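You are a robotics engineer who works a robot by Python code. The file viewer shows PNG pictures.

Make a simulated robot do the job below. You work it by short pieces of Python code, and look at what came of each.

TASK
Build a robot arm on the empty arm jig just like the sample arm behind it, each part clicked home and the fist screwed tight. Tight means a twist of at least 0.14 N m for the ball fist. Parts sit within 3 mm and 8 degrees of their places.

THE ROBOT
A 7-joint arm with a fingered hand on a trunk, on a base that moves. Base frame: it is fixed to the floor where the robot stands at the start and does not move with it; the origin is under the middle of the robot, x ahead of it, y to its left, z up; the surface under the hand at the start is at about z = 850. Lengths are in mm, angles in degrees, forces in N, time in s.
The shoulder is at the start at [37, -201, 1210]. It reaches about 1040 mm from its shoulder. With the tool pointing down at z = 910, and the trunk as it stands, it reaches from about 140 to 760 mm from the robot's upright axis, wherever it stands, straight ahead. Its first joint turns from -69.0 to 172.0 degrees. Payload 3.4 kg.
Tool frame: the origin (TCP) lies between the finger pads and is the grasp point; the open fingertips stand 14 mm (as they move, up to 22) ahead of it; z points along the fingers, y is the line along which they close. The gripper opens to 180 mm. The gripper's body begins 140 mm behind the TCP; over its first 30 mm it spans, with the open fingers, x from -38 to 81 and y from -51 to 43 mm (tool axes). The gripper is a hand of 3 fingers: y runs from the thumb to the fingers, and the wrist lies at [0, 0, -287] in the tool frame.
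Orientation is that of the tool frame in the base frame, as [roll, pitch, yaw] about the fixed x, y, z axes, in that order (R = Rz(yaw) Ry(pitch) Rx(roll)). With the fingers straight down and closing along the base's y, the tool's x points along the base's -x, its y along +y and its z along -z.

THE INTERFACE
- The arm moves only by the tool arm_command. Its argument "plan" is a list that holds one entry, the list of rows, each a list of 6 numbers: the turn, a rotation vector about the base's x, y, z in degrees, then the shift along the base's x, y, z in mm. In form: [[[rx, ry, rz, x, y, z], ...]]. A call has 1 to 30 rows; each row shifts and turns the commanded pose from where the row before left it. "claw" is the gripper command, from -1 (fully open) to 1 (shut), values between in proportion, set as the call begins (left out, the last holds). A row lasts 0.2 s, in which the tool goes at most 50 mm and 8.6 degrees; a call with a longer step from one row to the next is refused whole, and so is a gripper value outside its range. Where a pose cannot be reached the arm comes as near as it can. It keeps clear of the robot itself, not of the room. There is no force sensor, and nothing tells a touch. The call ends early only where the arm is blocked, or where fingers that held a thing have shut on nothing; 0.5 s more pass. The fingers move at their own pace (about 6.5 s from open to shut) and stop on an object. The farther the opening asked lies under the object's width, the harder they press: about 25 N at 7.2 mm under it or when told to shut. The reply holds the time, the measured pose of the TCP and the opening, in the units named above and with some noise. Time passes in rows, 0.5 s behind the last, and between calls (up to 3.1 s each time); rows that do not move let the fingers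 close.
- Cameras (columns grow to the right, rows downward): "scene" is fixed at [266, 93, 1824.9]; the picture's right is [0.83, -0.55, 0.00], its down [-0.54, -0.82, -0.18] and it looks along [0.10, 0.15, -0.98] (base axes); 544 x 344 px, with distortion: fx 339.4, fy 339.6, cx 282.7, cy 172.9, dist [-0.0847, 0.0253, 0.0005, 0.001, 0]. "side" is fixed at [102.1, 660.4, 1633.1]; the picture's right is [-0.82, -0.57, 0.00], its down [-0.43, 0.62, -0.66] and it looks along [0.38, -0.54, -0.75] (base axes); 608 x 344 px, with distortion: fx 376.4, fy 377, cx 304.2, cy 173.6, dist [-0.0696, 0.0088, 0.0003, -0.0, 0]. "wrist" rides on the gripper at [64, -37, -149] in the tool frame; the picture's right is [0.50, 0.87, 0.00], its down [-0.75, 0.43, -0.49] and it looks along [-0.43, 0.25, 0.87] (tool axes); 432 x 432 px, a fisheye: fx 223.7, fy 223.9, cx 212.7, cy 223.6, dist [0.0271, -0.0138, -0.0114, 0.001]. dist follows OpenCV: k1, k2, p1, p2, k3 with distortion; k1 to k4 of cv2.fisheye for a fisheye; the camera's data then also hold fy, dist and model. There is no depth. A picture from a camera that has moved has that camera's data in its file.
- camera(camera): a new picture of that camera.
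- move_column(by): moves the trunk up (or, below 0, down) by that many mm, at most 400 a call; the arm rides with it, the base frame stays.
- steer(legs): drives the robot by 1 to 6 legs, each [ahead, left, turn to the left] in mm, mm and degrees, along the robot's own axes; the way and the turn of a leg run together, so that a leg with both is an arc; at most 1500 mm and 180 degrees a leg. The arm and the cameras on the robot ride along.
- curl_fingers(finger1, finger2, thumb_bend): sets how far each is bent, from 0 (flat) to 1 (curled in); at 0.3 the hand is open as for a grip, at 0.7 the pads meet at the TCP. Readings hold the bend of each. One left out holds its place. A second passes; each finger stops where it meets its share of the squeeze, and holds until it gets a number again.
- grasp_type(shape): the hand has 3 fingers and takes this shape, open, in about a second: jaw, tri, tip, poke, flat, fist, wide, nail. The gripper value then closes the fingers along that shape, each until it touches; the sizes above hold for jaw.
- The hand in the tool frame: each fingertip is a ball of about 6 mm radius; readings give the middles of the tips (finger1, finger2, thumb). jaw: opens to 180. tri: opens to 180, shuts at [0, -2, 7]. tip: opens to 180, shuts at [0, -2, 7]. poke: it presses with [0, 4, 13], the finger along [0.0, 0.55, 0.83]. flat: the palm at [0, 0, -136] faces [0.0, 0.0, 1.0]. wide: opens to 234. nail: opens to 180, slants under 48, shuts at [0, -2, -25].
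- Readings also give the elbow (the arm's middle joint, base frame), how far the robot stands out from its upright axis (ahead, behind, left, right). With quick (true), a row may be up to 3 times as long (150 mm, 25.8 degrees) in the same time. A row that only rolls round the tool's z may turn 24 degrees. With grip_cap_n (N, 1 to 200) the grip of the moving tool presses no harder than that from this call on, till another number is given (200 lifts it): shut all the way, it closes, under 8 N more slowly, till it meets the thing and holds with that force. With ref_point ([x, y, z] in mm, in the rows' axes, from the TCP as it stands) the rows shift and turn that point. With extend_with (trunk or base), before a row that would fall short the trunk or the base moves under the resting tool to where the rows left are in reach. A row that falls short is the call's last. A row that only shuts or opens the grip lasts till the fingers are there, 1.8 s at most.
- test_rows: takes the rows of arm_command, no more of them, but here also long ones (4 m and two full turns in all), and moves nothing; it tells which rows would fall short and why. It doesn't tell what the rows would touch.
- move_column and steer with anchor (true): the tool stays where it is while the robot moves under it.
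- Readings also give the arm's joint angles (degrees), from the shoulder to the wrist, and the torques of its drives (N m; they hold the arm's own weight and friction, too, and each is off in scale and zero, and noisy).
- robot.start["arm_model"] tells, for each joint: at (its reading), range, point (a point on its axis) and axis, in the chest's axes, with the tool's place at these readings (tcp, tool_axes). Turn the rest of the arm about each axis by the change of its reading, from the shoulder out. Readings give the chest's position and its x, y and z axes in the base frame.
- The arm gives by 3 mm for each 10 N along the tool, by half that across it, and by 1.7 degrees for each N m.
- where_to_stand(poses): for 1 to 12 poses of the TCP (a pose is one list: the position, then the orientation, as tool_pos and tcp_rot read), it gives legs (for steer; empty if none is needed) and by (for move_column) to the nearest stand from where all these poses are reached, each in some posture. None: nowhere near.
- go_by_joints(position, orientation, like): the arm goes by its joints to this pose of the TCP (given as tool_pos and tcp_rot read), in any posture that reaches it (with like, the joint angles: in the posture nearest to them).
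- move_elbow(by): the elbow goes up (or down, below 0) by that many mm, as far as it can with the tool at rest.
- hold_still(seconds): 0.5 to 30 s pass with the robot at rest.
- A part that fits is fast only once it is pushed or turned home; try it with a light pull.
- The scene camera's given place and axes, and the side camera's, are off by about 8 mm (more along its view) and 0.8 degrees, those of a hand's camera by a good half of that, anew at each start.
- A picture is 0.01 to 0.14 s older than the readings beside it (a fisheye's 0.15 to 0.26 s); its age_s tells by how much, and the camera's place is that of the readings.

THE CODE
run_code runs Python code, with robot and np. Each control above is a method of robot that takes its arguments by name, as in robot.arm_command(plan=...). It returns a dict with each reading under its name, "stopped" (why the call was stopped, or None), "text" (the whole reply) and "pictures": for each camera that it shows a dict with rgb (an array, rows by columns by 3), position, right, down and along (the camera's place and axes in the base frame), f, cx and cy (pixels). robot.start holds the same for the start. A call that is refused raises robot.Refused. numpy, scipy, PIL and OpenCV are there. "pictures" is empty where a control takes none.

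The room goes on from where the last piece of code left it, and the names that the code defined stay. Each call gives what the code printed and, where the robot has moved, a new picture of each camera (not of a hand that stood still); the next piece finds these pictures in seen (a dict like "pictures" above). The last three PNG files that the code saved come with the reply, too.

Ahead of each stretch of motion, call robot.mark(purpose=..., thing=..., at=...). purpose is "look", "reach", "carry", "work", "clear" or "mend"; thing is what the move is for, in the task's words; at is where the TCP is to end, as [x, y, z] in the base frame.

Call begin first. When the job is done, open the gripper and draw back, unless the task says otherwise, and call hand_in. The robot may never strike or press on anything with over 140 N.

Request:
begin()

```text
The code runs in /workdir/runs/start0.
time_s: 0.0
tool_pos: [394.1, 94.9, 1162.1]
tcp_rot: [179.9, 0.1, 180.0]
finger_gap: 180.4
shape: jaw
bend: [0.3, 0.3, 0.3]
fingertips: [[83.7, 47.9, 7.3], [-82.7, 48.2, 6.9], [0.3, -96.4, 7.0]]
joint angles: [126.1, 13.2, -93.4, 92.1, -58.1, 93.1, 168.9]
joint torques: [17.49, 4.52, 8.12, -2.63, 0.63, 0.11, 0.26]
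elbow: [359.5, -256.3, 1416.7]
trunk travel left (down, up): [-317.0, 226.0]
robot x, y, heading: [0.6, -1.4, -0.2]
stands out: [503.0, 256.0, 239.0, 324.0]
chest position: [21.7, -2.3, 1210.0]
chest axes: [[0.9981, 0.0001, -0.0615], [0.0, 1.0, 0.0021], [0.0615, -0.0021, 0.9981]]
at 0 s; pictures: scene, wrist, side
```

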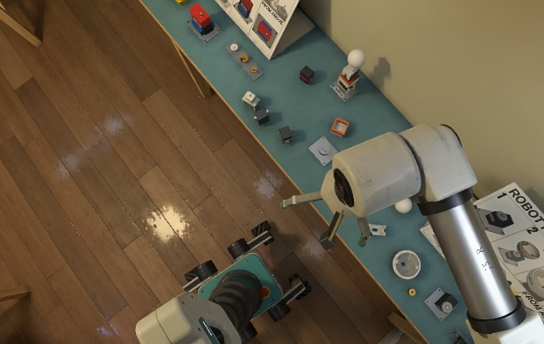

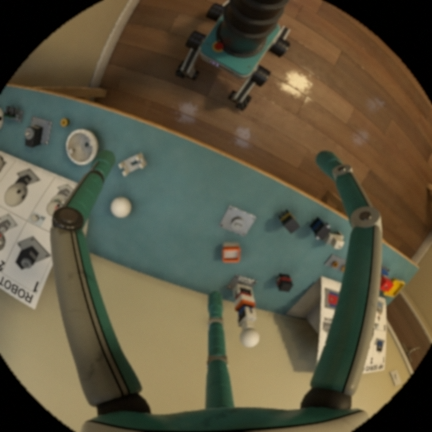

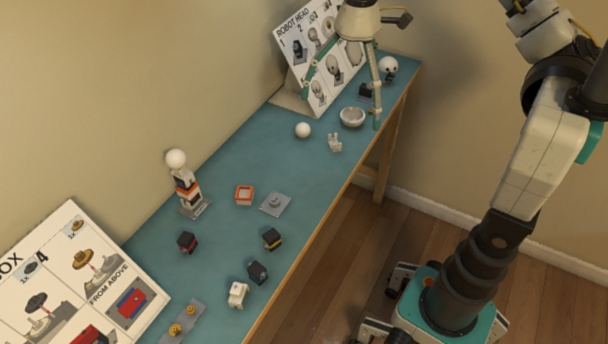

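```python
import cv2, numpy as np
from PIL import Image
print(robot.start.keys())
for k,v in robot.start.items():
    if k not in('pictures','text'): print(k,v)
P=robot.start['pictures']
for c in P:
    print(c,{k:v for k,v in P[c].items() if k!='rgb'})
def crop(p,x0,y0,x1,y1,s,name):
    a=p['rgb'] if isinstance(p,dict) else p
    im=Image.fromarray(np.clip(a,0,255).astype(np.uint8)).crop((x0,y0,x1,y1)).resize(((x1-x0)*s,(y1-y0)*s),Image.BICUBIC)
    im.save(name)
crop(P['scene'],220,30,430,250,5,'a.png')
crop(P['side'],150,100,380,330,5,'b.png')
crop(P['wrist'],90,130,360,360,4,'c.png')
```

```text
dict_keys(['stopped', 'text', 'time_s', 'tool_pos', 'tcp_rot', 'finger_gap', 'shape', 'bend', 'fingertips', 'joint angles', 'joint torques', 'elbow', 'trunk travel left (down, up)', 'robot x, y, heading', 'stands out', 'chest position', 'chest axes', 'pictures', 'arm_model'])
stopped None
time_s 0.0
tool_pos [394.1, 94.9, 1162.1]
tcp_rot [179.9, 0.1, 180.0]
finger_gap 180.4
shape jaw
bend [0.3, 0.3, 0.3]
fingertips [[83.7, 47.9, 7.3], [-82.7, 48.2, 6.9], [0.3, -96.4, 7.0]]
joint angles [126.1, 13.2, -93.4, 92.1, -58.1, 93.1, 168.9]
joint torques [17.49, 4.52, 8.12, -2.63, 0.63, 0.11, 0.26]
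elbow [359.5, -256.3, 1416.7]
trunk travel left (down, up) [-317.0, 226.0]
robot x, y, heading [0.6, -1.4, -0.2]
stands out [503.0, 256.0, 239.0, 324.0]
chest position [21.7, -2.3, 1210.0]
chest axes [[0.9981, 0.0001, -0.0615], [0.0, 1.0, 0.0021], [0.0615, -0.0021, 0.9981]]
arm_model {'at': [126.11, 13.22, -93.38, 92.1, -58.14, 93.14, 168.86], 'range': [[-66.0, 170.0], [-23.0, 147.0], [-147.0, 147.0], [2.0, 144.0], [-164.0, 164.0], [-115.0, 115.0], [-172.0, 172.0]], 'point': [[16.1, -123.5, 0.7], [16.1, -198.5, 0.8], [106.7, -224.7, 67.4], [325.1, -254.8, 225.5], [372.1, -149.6, 251.4], [353.1, 99.9, 262.8], [356.6, 99.7, 207.9]], 'axis': [[-0.0001, -1.0, 0.0021], [0.5919, -0.0017, -0.806], [0.7846, -0.2275, 0.5767], [-0.58, 0.0591, 0.8125], [0.19, 0.9797, 0.0644], [-0.9789, 0.1941, -0.0632], [0.0639, -0.0027, -0.998]], 'slides': [False, False, False, False, False, False, False], 'tcp': [371.4, 99.1, -23.9], 'tool_axes': [[-0.998, 0.0009, -0.0639], [0.001, 1.0, -0.0026], [0.0639, -0.0027, -0.998]]}
scene {'position': array([ 266. ,   93. , 1824.9]), 'right': array([ 0.8327, -0.5537,  0.    ]), 'down': array([-0.5448, -0.8193, -0.1789]), 'along': array([ 0.099 ,  0.1489, -0.9839]), 'f': 339.4, 'cx': 282.7, 'cy': 172.9, 'fy': 339.6, 'dist': array([-0.0847,  0.0253,  0.0005,  0.001 ,  0.    ]), 'model': 'radial', 'age_s': 0.045}
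wrist {'position': array([ 331.1,   57.5, 1312.1]), 'right': array([-4.993e-01,  8.665e-01,  5.000e-04]), 'down': array([0.7543, 0.4344, 0.4923]), 'along': array([ 0.4263,  0.2462, -0.8704]), 'f': 223.7, 'cx': 212.7, 'cy': 223.6, 'fy': 223.9, 'dist': array([ 0.0271, -0.0138, -0.0114,  0.001 ]), 'model': 'fisheye', 'age_s': 0.213}
side {'position': array([ 102.1,  660.4, 1633.1]), 'right': array([-0.8196, -0.5729,  0.    ]), 'down': array([-0.4305,  0.6159, -0.6598]), 'along': array([ 0.378 , -0.5407, -0.7515]), 'f': 376.4, 'cx': 304.2, 'cy': 173.6, 'fy': 377.0, 'dist': array([-0.0696,  0.0088,  0.0003, -0.    ,  0.    ]), 'model': 'radial', 'age_s': 0.031}
at 0 s; pictures: a.png, b.png, c.png
```

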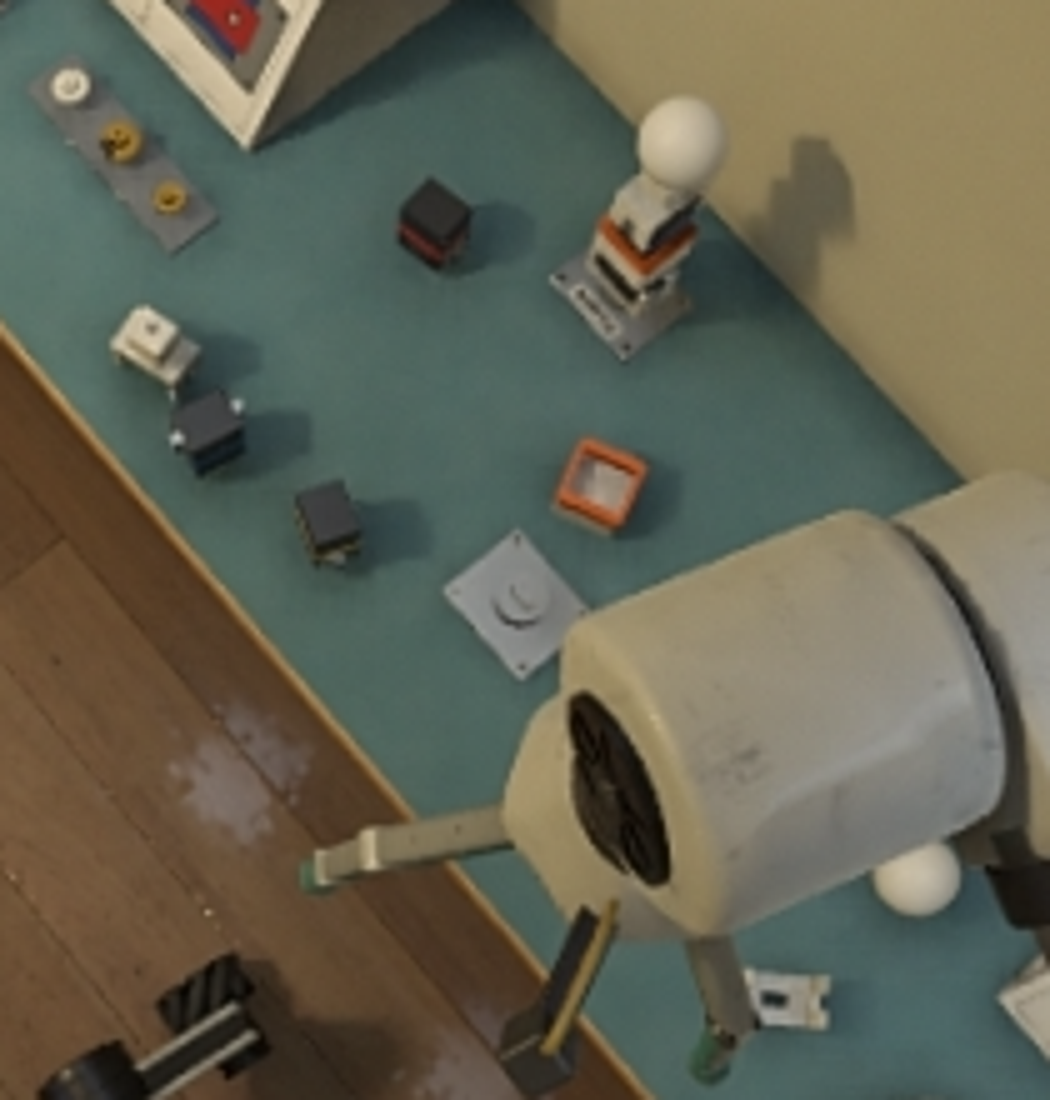

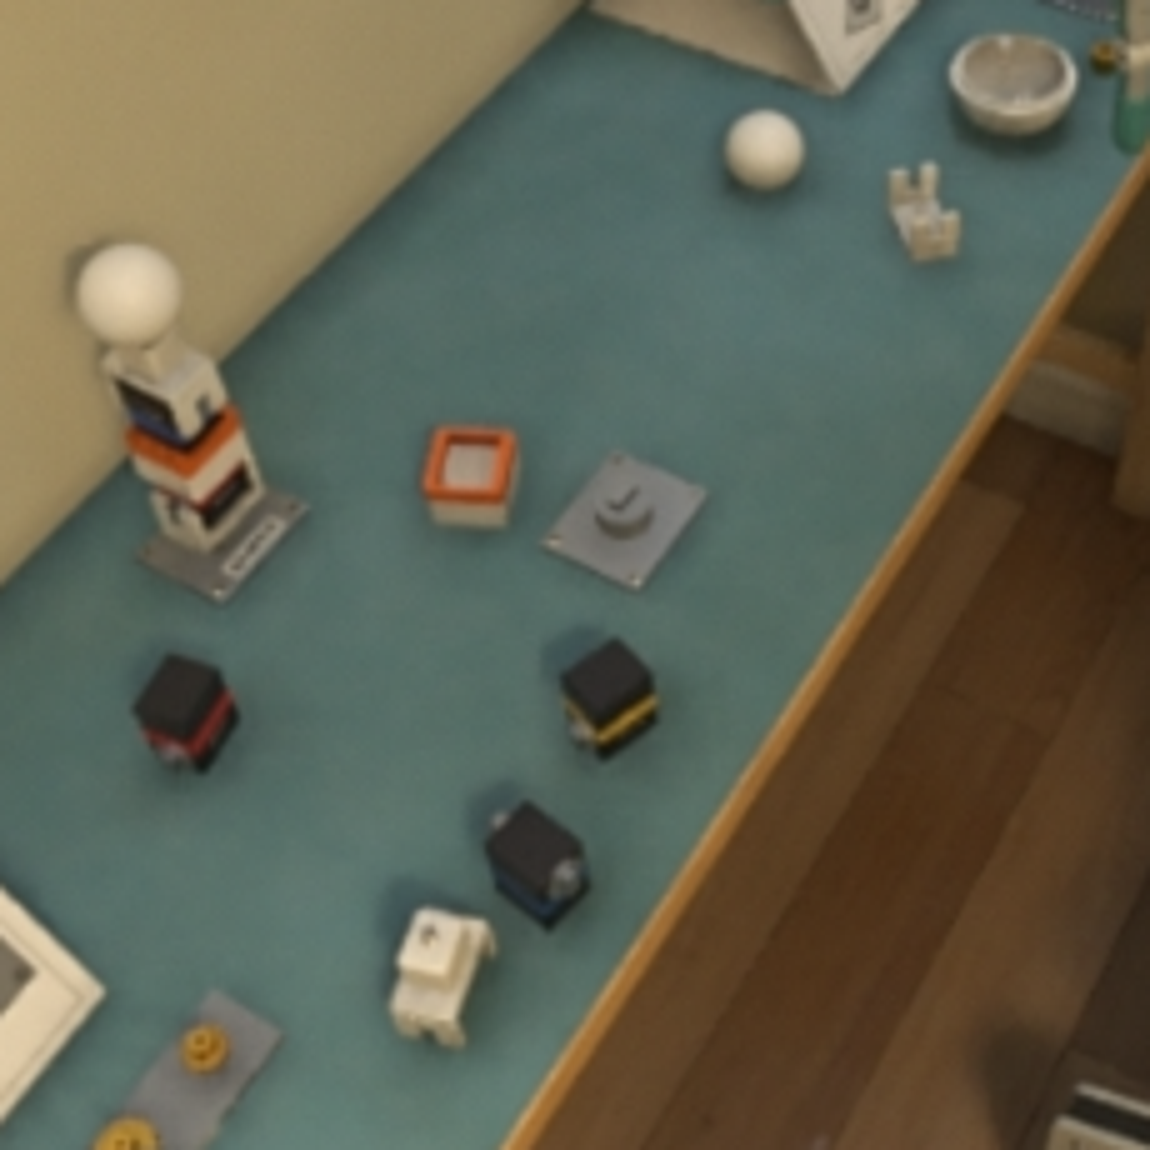

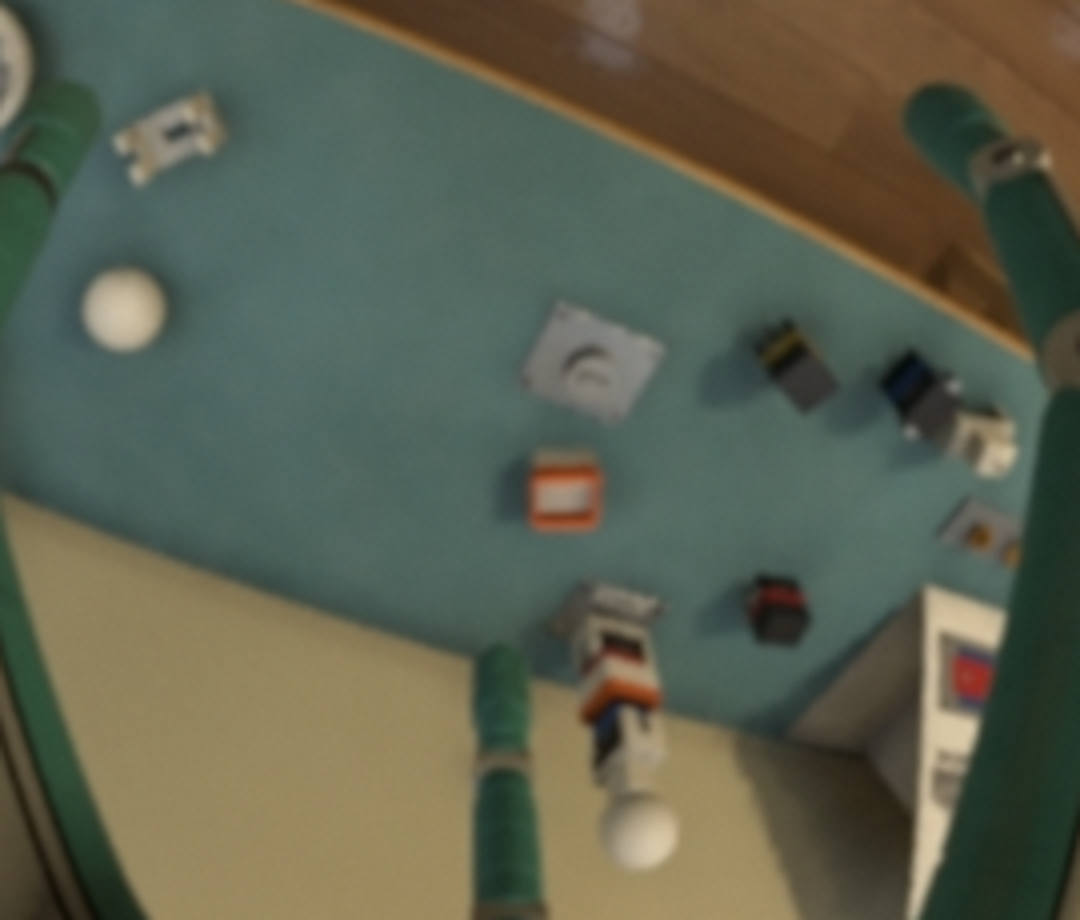

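```python
from scipy.spatial.transform import Rotation as Rot
def avg(cam,n=8):
    acc=None
    for i in range(n):
        r=robot.camera(camera=cam); p=r['pictures'][cam]
        acc=p['rgb'].astype(float) if acc is None else acc+p['rgb']
        if i==0: ps=[]
        ps.append([p['position'],p['right'],p['down'],p['along']])
    q=dict(p); q['rgb']=acc/n
    m=np.mean(ps,0); q['position'],q['right'],q['down'],q['along']=m
    q['t']=r.get('time_s')
    return q
def Kof(p): return np.array([[p['f'],0,p['cx']],[0,p['fy'],p['cy']],[0,0,1.]])
def Rof(p):
    R=np.array([p['right'],p['down'],p['along']],float); u,s,vt=np.linalg.svd(R); return u@vt
def proj(p,X):
    X=np.atleast_2d(np.array(X,float)); Xc=(X-p['position'])@Rof(p).T
    d=p['dist']
    if p['model']=='fisheye':
        r=np.hypot(Xc[:,0],Xc[:,1]); th=np.arctan2(r,Xc[:,2]); td=th*(1+d[0]*th**2+d[1]*th**4+d[2]*th**6+d[3]*th**8)
        s=td/np.maximum(r,1e-9); x=Xc[:,0]*s;y=Xc[:,1]*s
    else:
        a=Xc[:,0]/Xc[:,2];b=Xc[:,1]/Xc[:,2];r2=a*a+b*b;k=1+d[0]*r2+d[1]*r2**2+d[4]*r2**3
        x=a*k+2*d[2]*a*b+d[3]*(r2+2*a*a);y=b*k+d[2]*(r2+2*b*b)+2*d[3]*a*b
    return np.stack([x*p['f']+p['cx'],y*p['fy']+p['cy']],1)
def ray(p,uv):
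    uv=np.array(uv,float).reshape(-1,1,2)
    if p['model']=='fisheye': n=cv2.fisheye.undistortPoints(uv,Kof(p),np.array(p['dist'],float))
    else: n=cv2.undistortPoints(uv,Kof(p),np.array(p['dist'],float))
    n=n.reshape(-1,2); d=np.c_[n,np.ones(len(n))]@Rof(p); return d/np.linalg.norm(d,axis=1)[:,None]
def onz(p,uv,z):
    d=ray(p,uv); return (p['position']+d*((z-p['position'][2])/d[:,2])[:,None]).squeeze()
def tri(obs):
    A=np.zeros((3,3));b=np.zeros(3)
    for p,uv in obs:
        d=ray(p,uv)[0];M=np.eye(3)-np.outer(d,d);A+=M;b+=M@p['position']
    X=np.linalg.solve(A,b); return X,[np.round(proj(p,X)[0]-uv,1) for p,uv in obs]
def crop(p,x0,y0,x1,y1,s,name,gamma=1.0,grid=10,pts=None,lines=None,sharp=0):
    a=p['rgb'] if isinstance(p,dict) else p
    a=a.astype(np.float32)
    if sharp: a=a+sharp*(a-cv2.GaussianBlur(a,(0,0),1.0))
    a=np.clip(a,0,255)
    a=255*(a/255)**gamma
    im=cv2.resize(a[y0:y1,x0:x1],None,fx=s,fy=s,interpolation=cv2.INTER_CUBIC)
    im=np.ascontiguousarray(np.clip(im,0,255).astype(np.uint8))
    T=lambda u,v:(int(round((u-x0+.5)*s-.5)),int(round((v-y0+.5)*s-.5)))
    if grid:
        for u in range((x0//grid+1)*grid,x1,grid):
            X=T(u,0)[0];cv2.line(im,(X,0),(X,8),(255,255,0),1);cv2.putText(im,str(u),(X-12,20),0,0.4,(255,255,0),1)
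        for v in range((y0//grid+1)*grid,y1,grid):
            Y=T(0,v)[1];cv2.line(im,(0,Y),(8,Y),(255,255,0),1);cv2.putText(im,str(v),(10,Y+4),0,0.4,(255,255,0),1)
    if pts is not None:
        for u,v in pts: cv2.circle(im,T(u,v),2,(255,0,255),-1)
    if lines is not None:
        for L in lines:
            cv2.polylines(im,[np.array([T(u,v) for u,v in L],np.int32)],False,(0,255,0),1,cv2.LINE_AA)
    if name: Image.fromarray(im).save(name)
    return im
np.set_printoptions(suppress=True,precision=2)
S0=avg('scene',12);D0=avg('side',12);W0=avg('wrist',12)
print(S0['t'],W0['t'])
crop(D0,155,140,225,225,12,'a.png',0.8,sharp=1)
crop(S0,320,40,380,110,14,'b.png',0.8,sharp=1)
crop(W0,215,265,285,355,12,'c.png',0.8,sharp=1.5)
```

```text
None None
at 0 s; pictures: a.png, b.png, c.png
```

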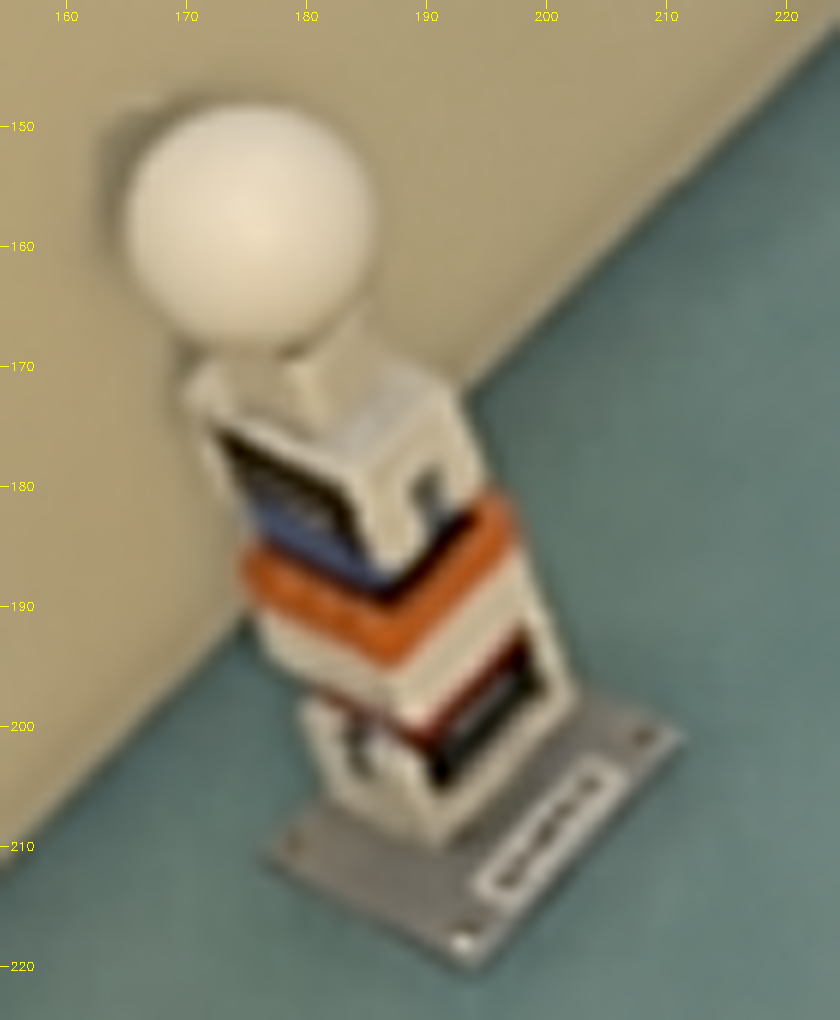

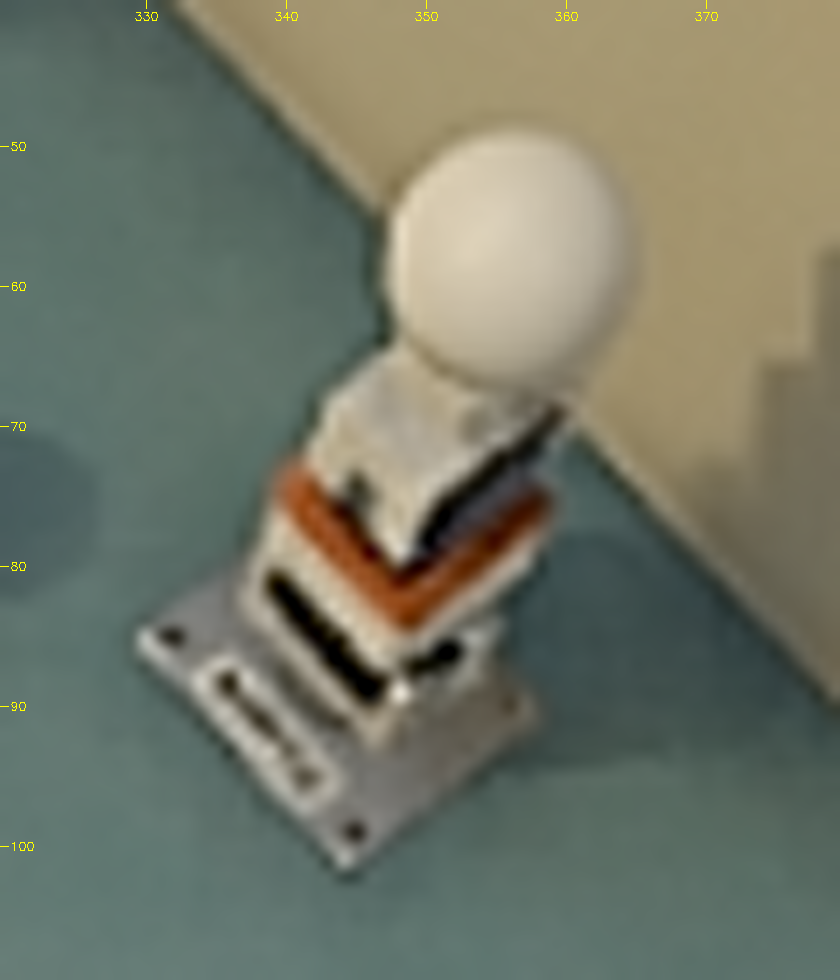

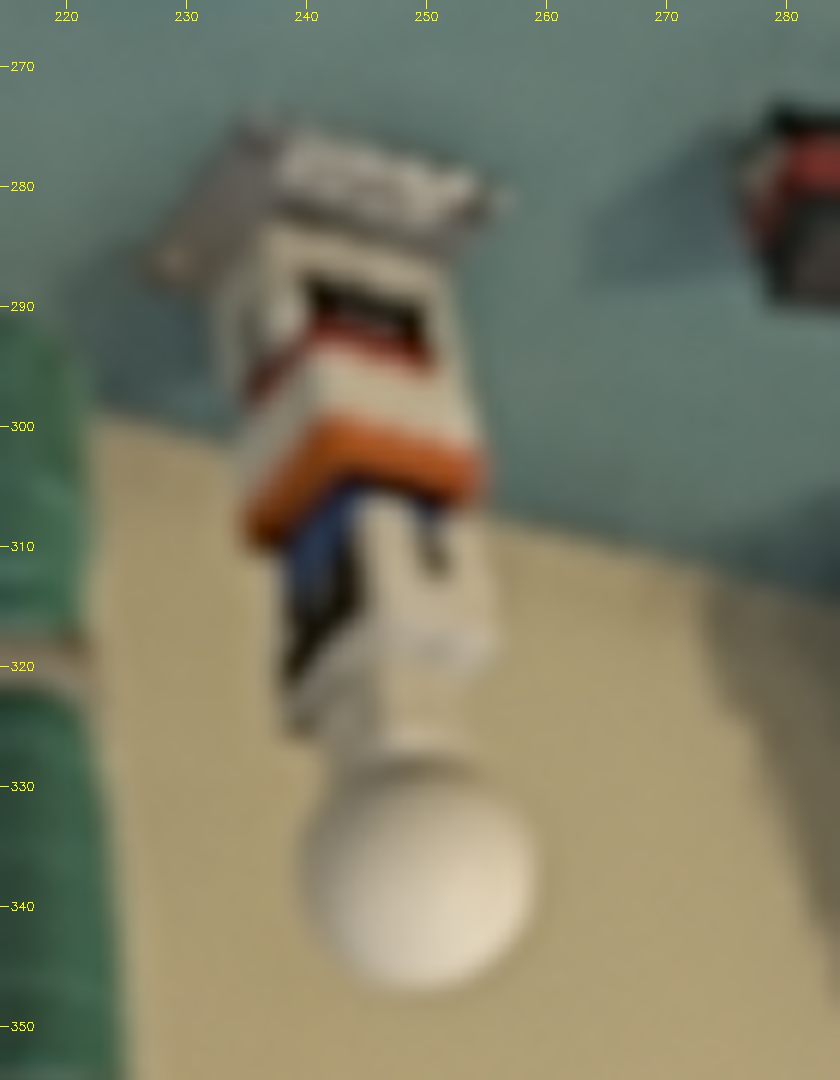

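```python
def sheet(items,name,h=16,s=12,cols=4,gamma=0.7,sharp=1):
    ims=[crop(p,u-h,v-h,u+h,v+h,s,None,gamma,grid=5,sharp=sharp) for p,u,v in items]
    while len(ims)%cols: ims.append(np.zeros_like(ims[0]))
    Image.fromarray(np.vstack([np.hstack(ims[i:i+cols]) for i in range(0,len(ims),cols)])).save(name)
sheet([(D0,275,204),(D0,335,142),(D0,187,242),(D0,244,195),(D0,257,272),(D0,238,295),(D0,303,130),(D0,272,239)],'a.png',h=18,s=10)
sheet([(S0,324,151),(S0,377,230),(S0,307,75),(S0,340,127),(S0,262,116),(S0,251,99),(S0,403,205),(S0,286,134)],'b.png',h=18,s=10)
sheet([(W0,238,220),(W0,132,164),(W0,284,282),(W0,231,253),(W0,320,229),(W0,335,240),(W0,121,207),(W0,289,221)],'c.png',h=20,s=9)
```

```text
at 0 s; pictures: a.png, b.png, c.png
```

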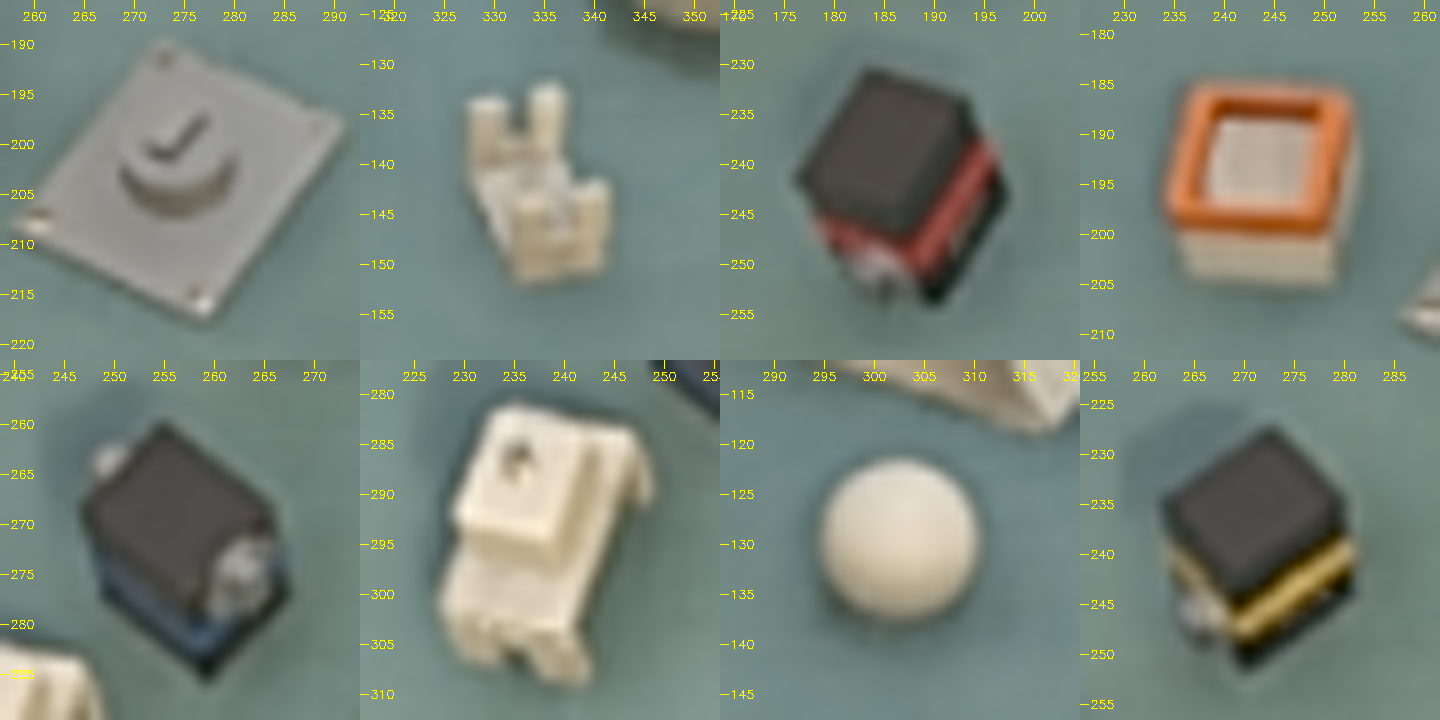

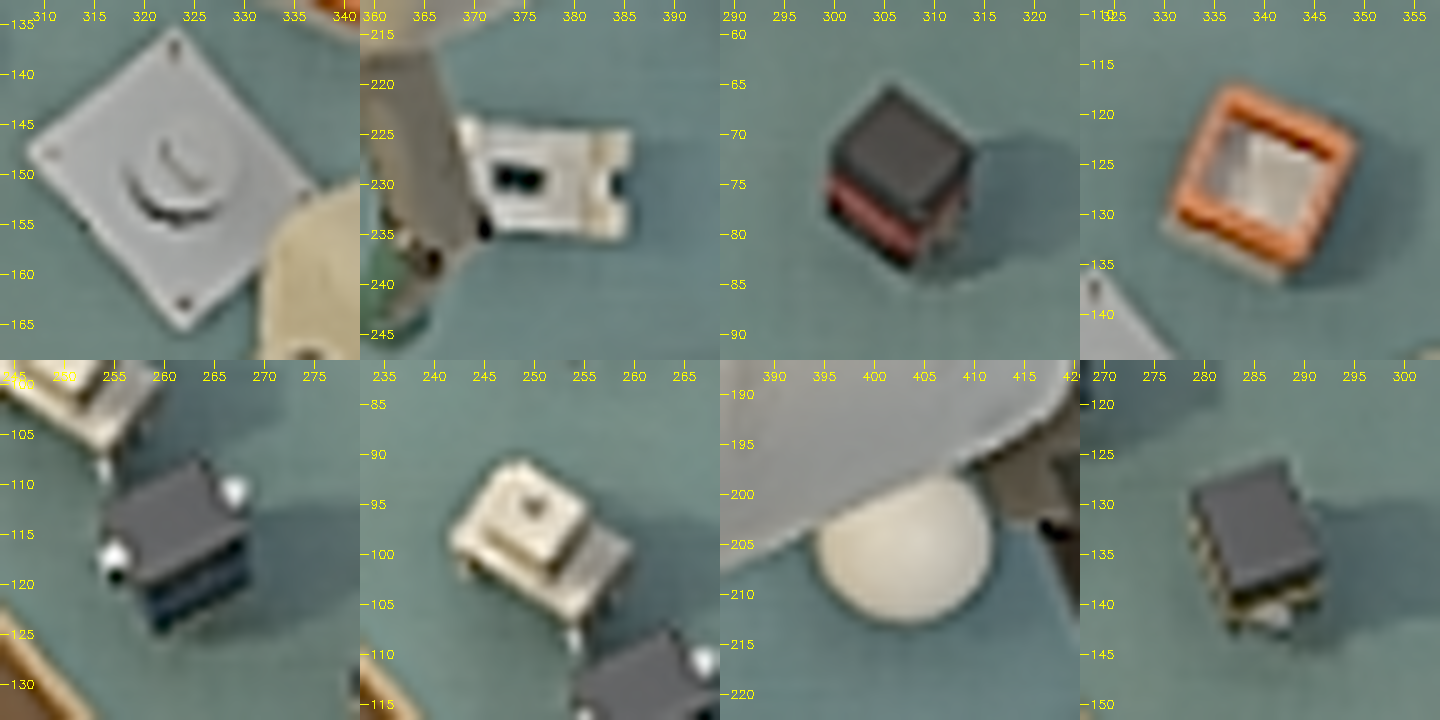

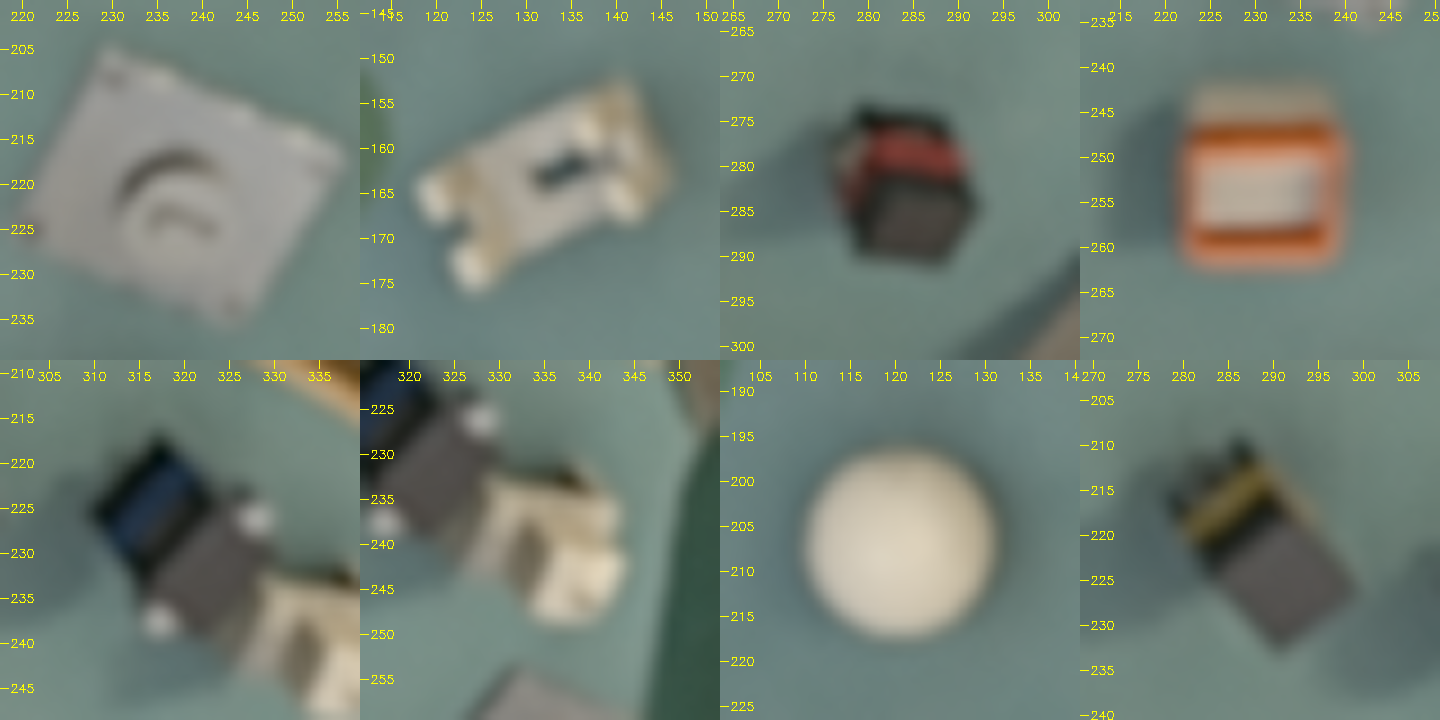

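```python
C={
'jig_far_right':dict(D=(273.05,191.55),S=(336.05,152.15),W=(220.7,224.9)),
'jig_near_right':dict(D=(288.5,198.0),S=(323.95,162.95),W=(230.2,208.0)),
'jig_near_left':dict(D=(276.5,215.3),S=(310.75,147.85),W=(253.3,217.6)),
'jig_far_left':dict(D=(260.3,207.7),S=(323.05,137.55),W=(243.4,233.55)),
'ball':dict(D=(302.5,129.4),S=(402.9,204.9),W=(120.5,206.8)),
'sball':dict(D=(175.2,158.2),S=(356.0,57.9),W=(249.3,337.4)),
'stud':dict(D=(235.2,286.5),S=(249.9,95.2)),
'redtop':dict(D=(185.0,238.6),S=(306.6,71.3),W=(285.7,286.4)),
'bluetop':dict(D=(256.4,268.9),S=(260.9,113.7),W=(322.5,232.0)),
'yeltop':dict(D=(271.1,235.3),S=(285.3,132.3),W=(291.5,226.1)),
'sleevetop':dict(D=(243.5,191.8),S=(340.2,125.5),W=(230.6,255.2)),
's_scr_nl':dict(D=(193.3,217.4),S=(331.7,85.0)),
's_scr_nr':dict(D=(208.2,200.9),S=(344.9,99.0)),
}
cams=dict(D=D0,S=S0,W=W0)
for k,v in C.items():
    print(k,*tri([(cams[c],uv) for c,uv in v.items()]))
```

```text
jig_far_right [530.39 202.   863.63] [array([-2.5, -2.3]), array([ 1.4, -0.3]), array([ 3.1, -4.7])]
jig_near_right [483.22 196.65 863.98] [array([-2.3, -2. ]), array([ 1.4, -0.9]), array([ 2.7, -5.1])]
jig_near_left [477.49 255.82 861.03] [array([-2.6, -2.2]), array([ 1.3, -1. ]), array([ 2.6, -5.2])]
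jig_far_left [525.02 260.65 861.51] [array([-2.3, -2.3]), array([ 1.3, -0.7]), array([ 2.7, -4.6])]
ball [592.46 -22.62 884.84] [array([-1.9, -2.4]), array([-0.1, -1.6]), array([ 0.9, -5.1])]
sball [ 669.01  354.35 1036.74] [array([-1.4, -2.2]), array([1.6, 0.2]), array([ 2.9, -2.7])]
stud [404.86 471.77 912.49] [array([0., 0.]), array([ 0., -0.])]
redtop [592.86 446.19 894.92] [array([-2.6, -2.2]), array([1.9, 0.2]), array([ 3. , -3.3])]
bluetop [410.3  411.23 894.68] [array([-3.2, -1.8]), array([ 2.4, -0.7]), array([ 3.5, -5. ])]
yeltop [436.42 326.71 898.05] [array([-3.1, -2.4]), array([ 1.8, -1.1]), array([ 3.2, -5.9])]
sleevetop [579.97 258.01 885.42] [array([-2.3, -2.6]), array([ 1.2, -0.3]), array([ 2.9, -4.3])]
s_scr_nl [636.65 382.29 860.41] [array([-0.8, -0.3]), array([-0.3,  0.6])]
s_scr_nr [643.58 323.1  859.57] [array([-0.9, -0.4]), array([-0.4,  0.7])]
at 0 s; pictures: none, as the robot has not moved
```

```python
def Rt(r): return Rot.from_euler('xyz',r['tcp_rot'],degrees=True).as_matrix(), np.array(r['tool_pos'],float)
st=robot.start
R0,t0=Rt(st)
tips=np.array(st['fingertips'])@R0.T+t0
def circ(p,c,r,n=40):
    d=c-p['position'];L=np.linalg.norm(d);d=d/L;a=np.cross(d,[0.3,0.2,1]);a/=np.linalg.norm(a);b=np.cross(d,a)
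    rr=r*np.sqrt(1-(r/L)**2);cc=c-d*r*r/L
    return proj(p,[cc+rr*(a*np.cos(t)+b*np.sin(t)) for t in np.linspace(0,2*np.pi,n)])
ims=[]
for p in (W0,S0,D0):
    row=[]
    for T in tips:
        u,v=proj(p,T)[0]; print(u,v); u=int(u);v=int(v)
        row.append(crop(p,u-20,v-20,u+20,v+20,10,None,0.7,grid=5,lines=[circ(p,T,6)],sharp=1))
    ims.append(np.hstack(row))
Image.fromarray(np.vstack(ims)).save('a.png')
r=robot.camera(camera='wrist'); print({k:v for k,v in r.items() if k!='pictures'})
for i in range(4):
    p=robot.camera(camera='wrist')['pictures']['wrist']; print(p['position'],np.array(p['along'])*1000,np.array(p['right'])*1000)
crop(S0,0,0,544,344,3,'b.png',0.8,grid=50)
crop(D0,0,0,608,344,3,'c.png',0.8,grid=50)
import os; print(os.cpu_count())
```

```text
324.4530622430715 149.15828648813556
214.02916109942427 292.83954621480376
102.717162339038 149.28907184586814
287.4557492023546 200.64221179028831
355.4618457688175 155.09657171175098
364.0582782593904 238.32446361841608
369.9230474343908 125.01269478105709
299.0340206209916 94.25074658236251
367.49873720260615 75.07715582877849
{'stopped': None, 'text': 'taken', 'taken': ''}
[ 331.1   57.5 1312.1] [ 426.3  246.2 -870.4] [-499.3  866.5    0.5]
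[ 331.1   57.5 1312.1] [ 426.3  246.2 -870.4] [-499.3  866.5    0.5]
[ 331.1   57.5 1312.1] [ 426.3  246.2 -870.4] [-499.3  866.5    0.5]
[ 331.1   57.5 1312.1] [ 426.3  246.2 -870.4] [-499.3  866.5    0.5]
2
at 0 s; pictures: a.png, b.png, c.png
```

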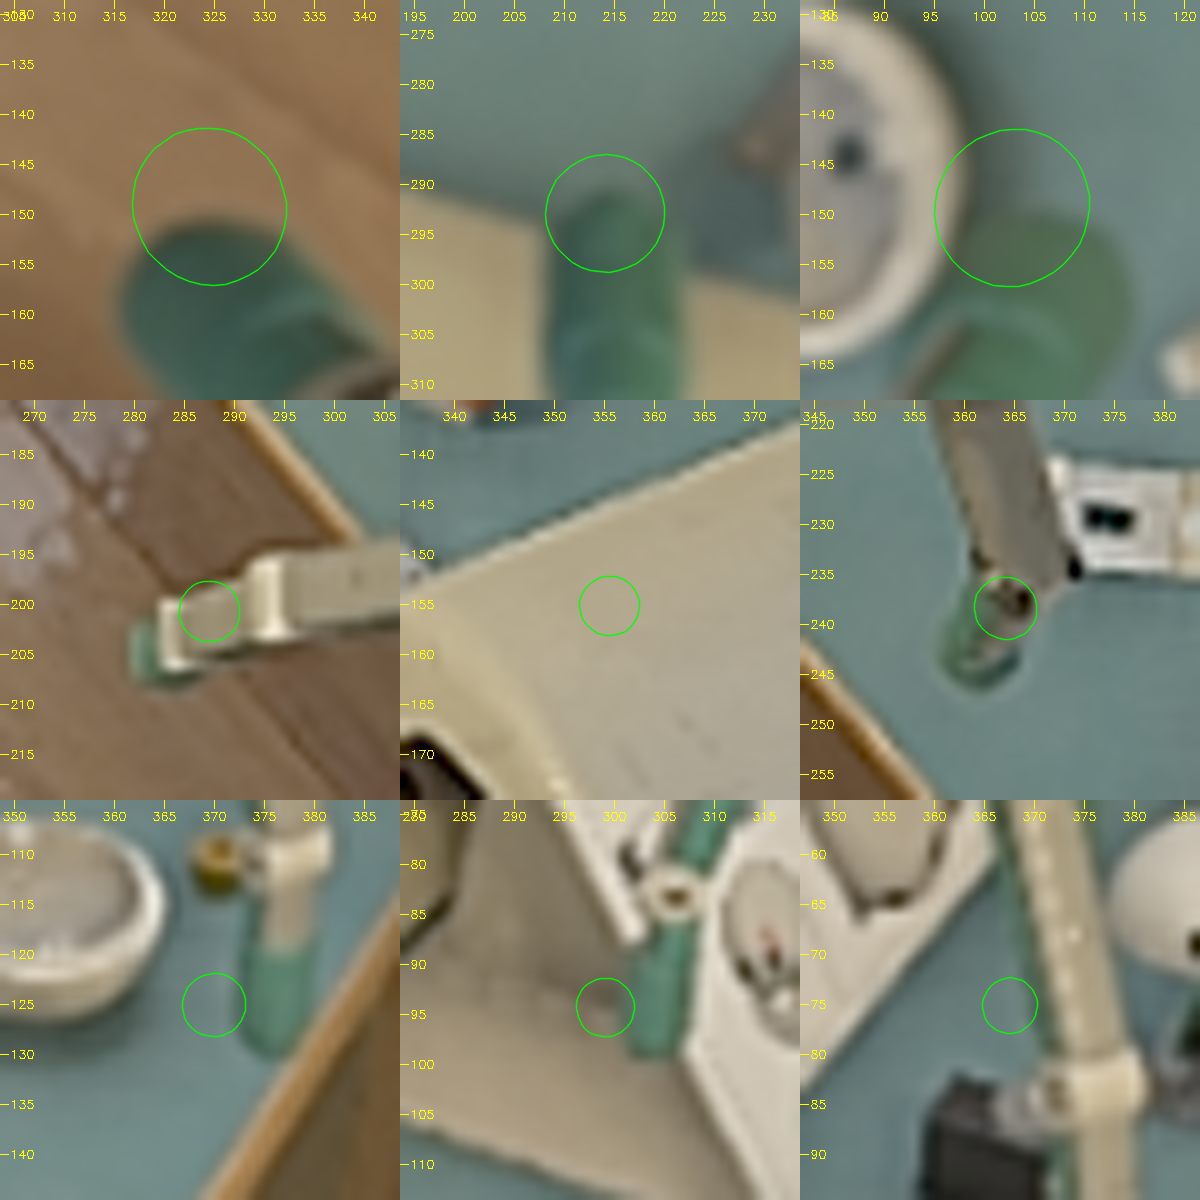

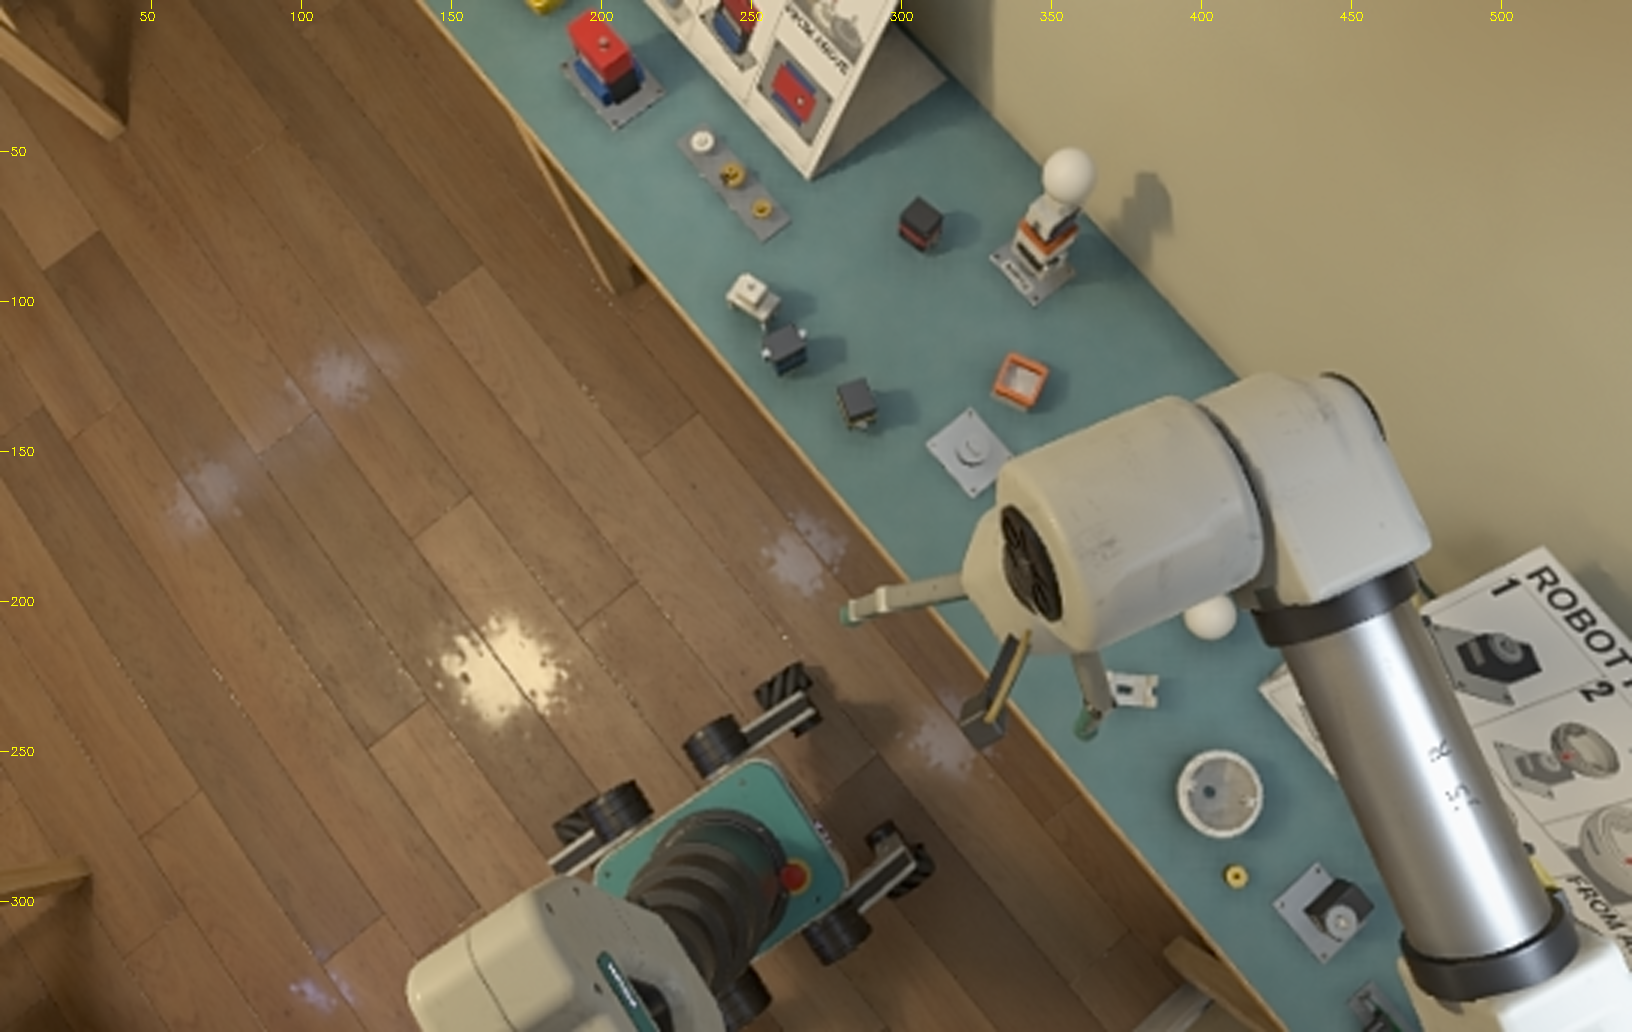

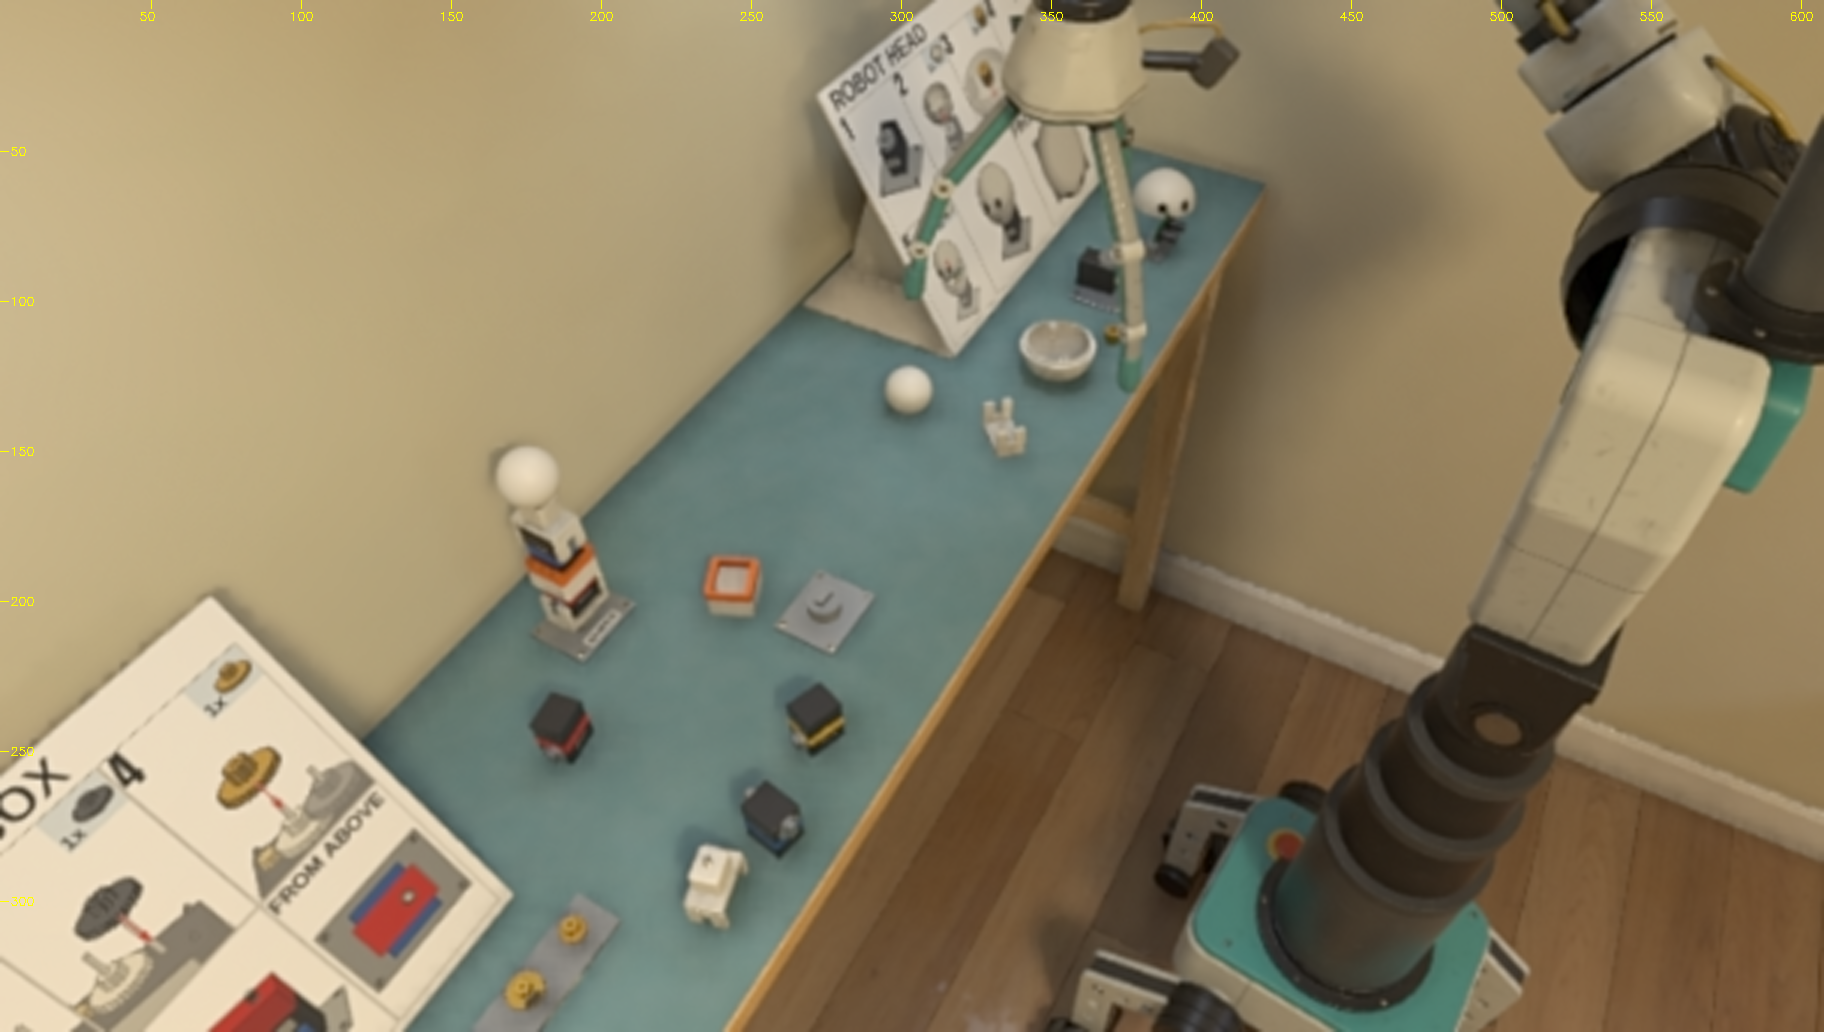

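```python
sheet([(S0,264,292),(D0,428,281),(W0,218,48),(S0,411,292),(D0,370,111),(W0,64,122),(S0,269,58),(D0,168,298),(W0,322,278)],'a.png',h=12,s=14,cols=3)
sheet([(S0,406,264),(D0,352,116),(W0,82,146),(S0,254,70),(D0,192,308),(W0,335,263),(S0,424,231),(D0,317,116),(W0,33,131)],'b.png',h=20,s=10,cols=3)
```

```text
at 0 s; pictures: a.png, b.png
```

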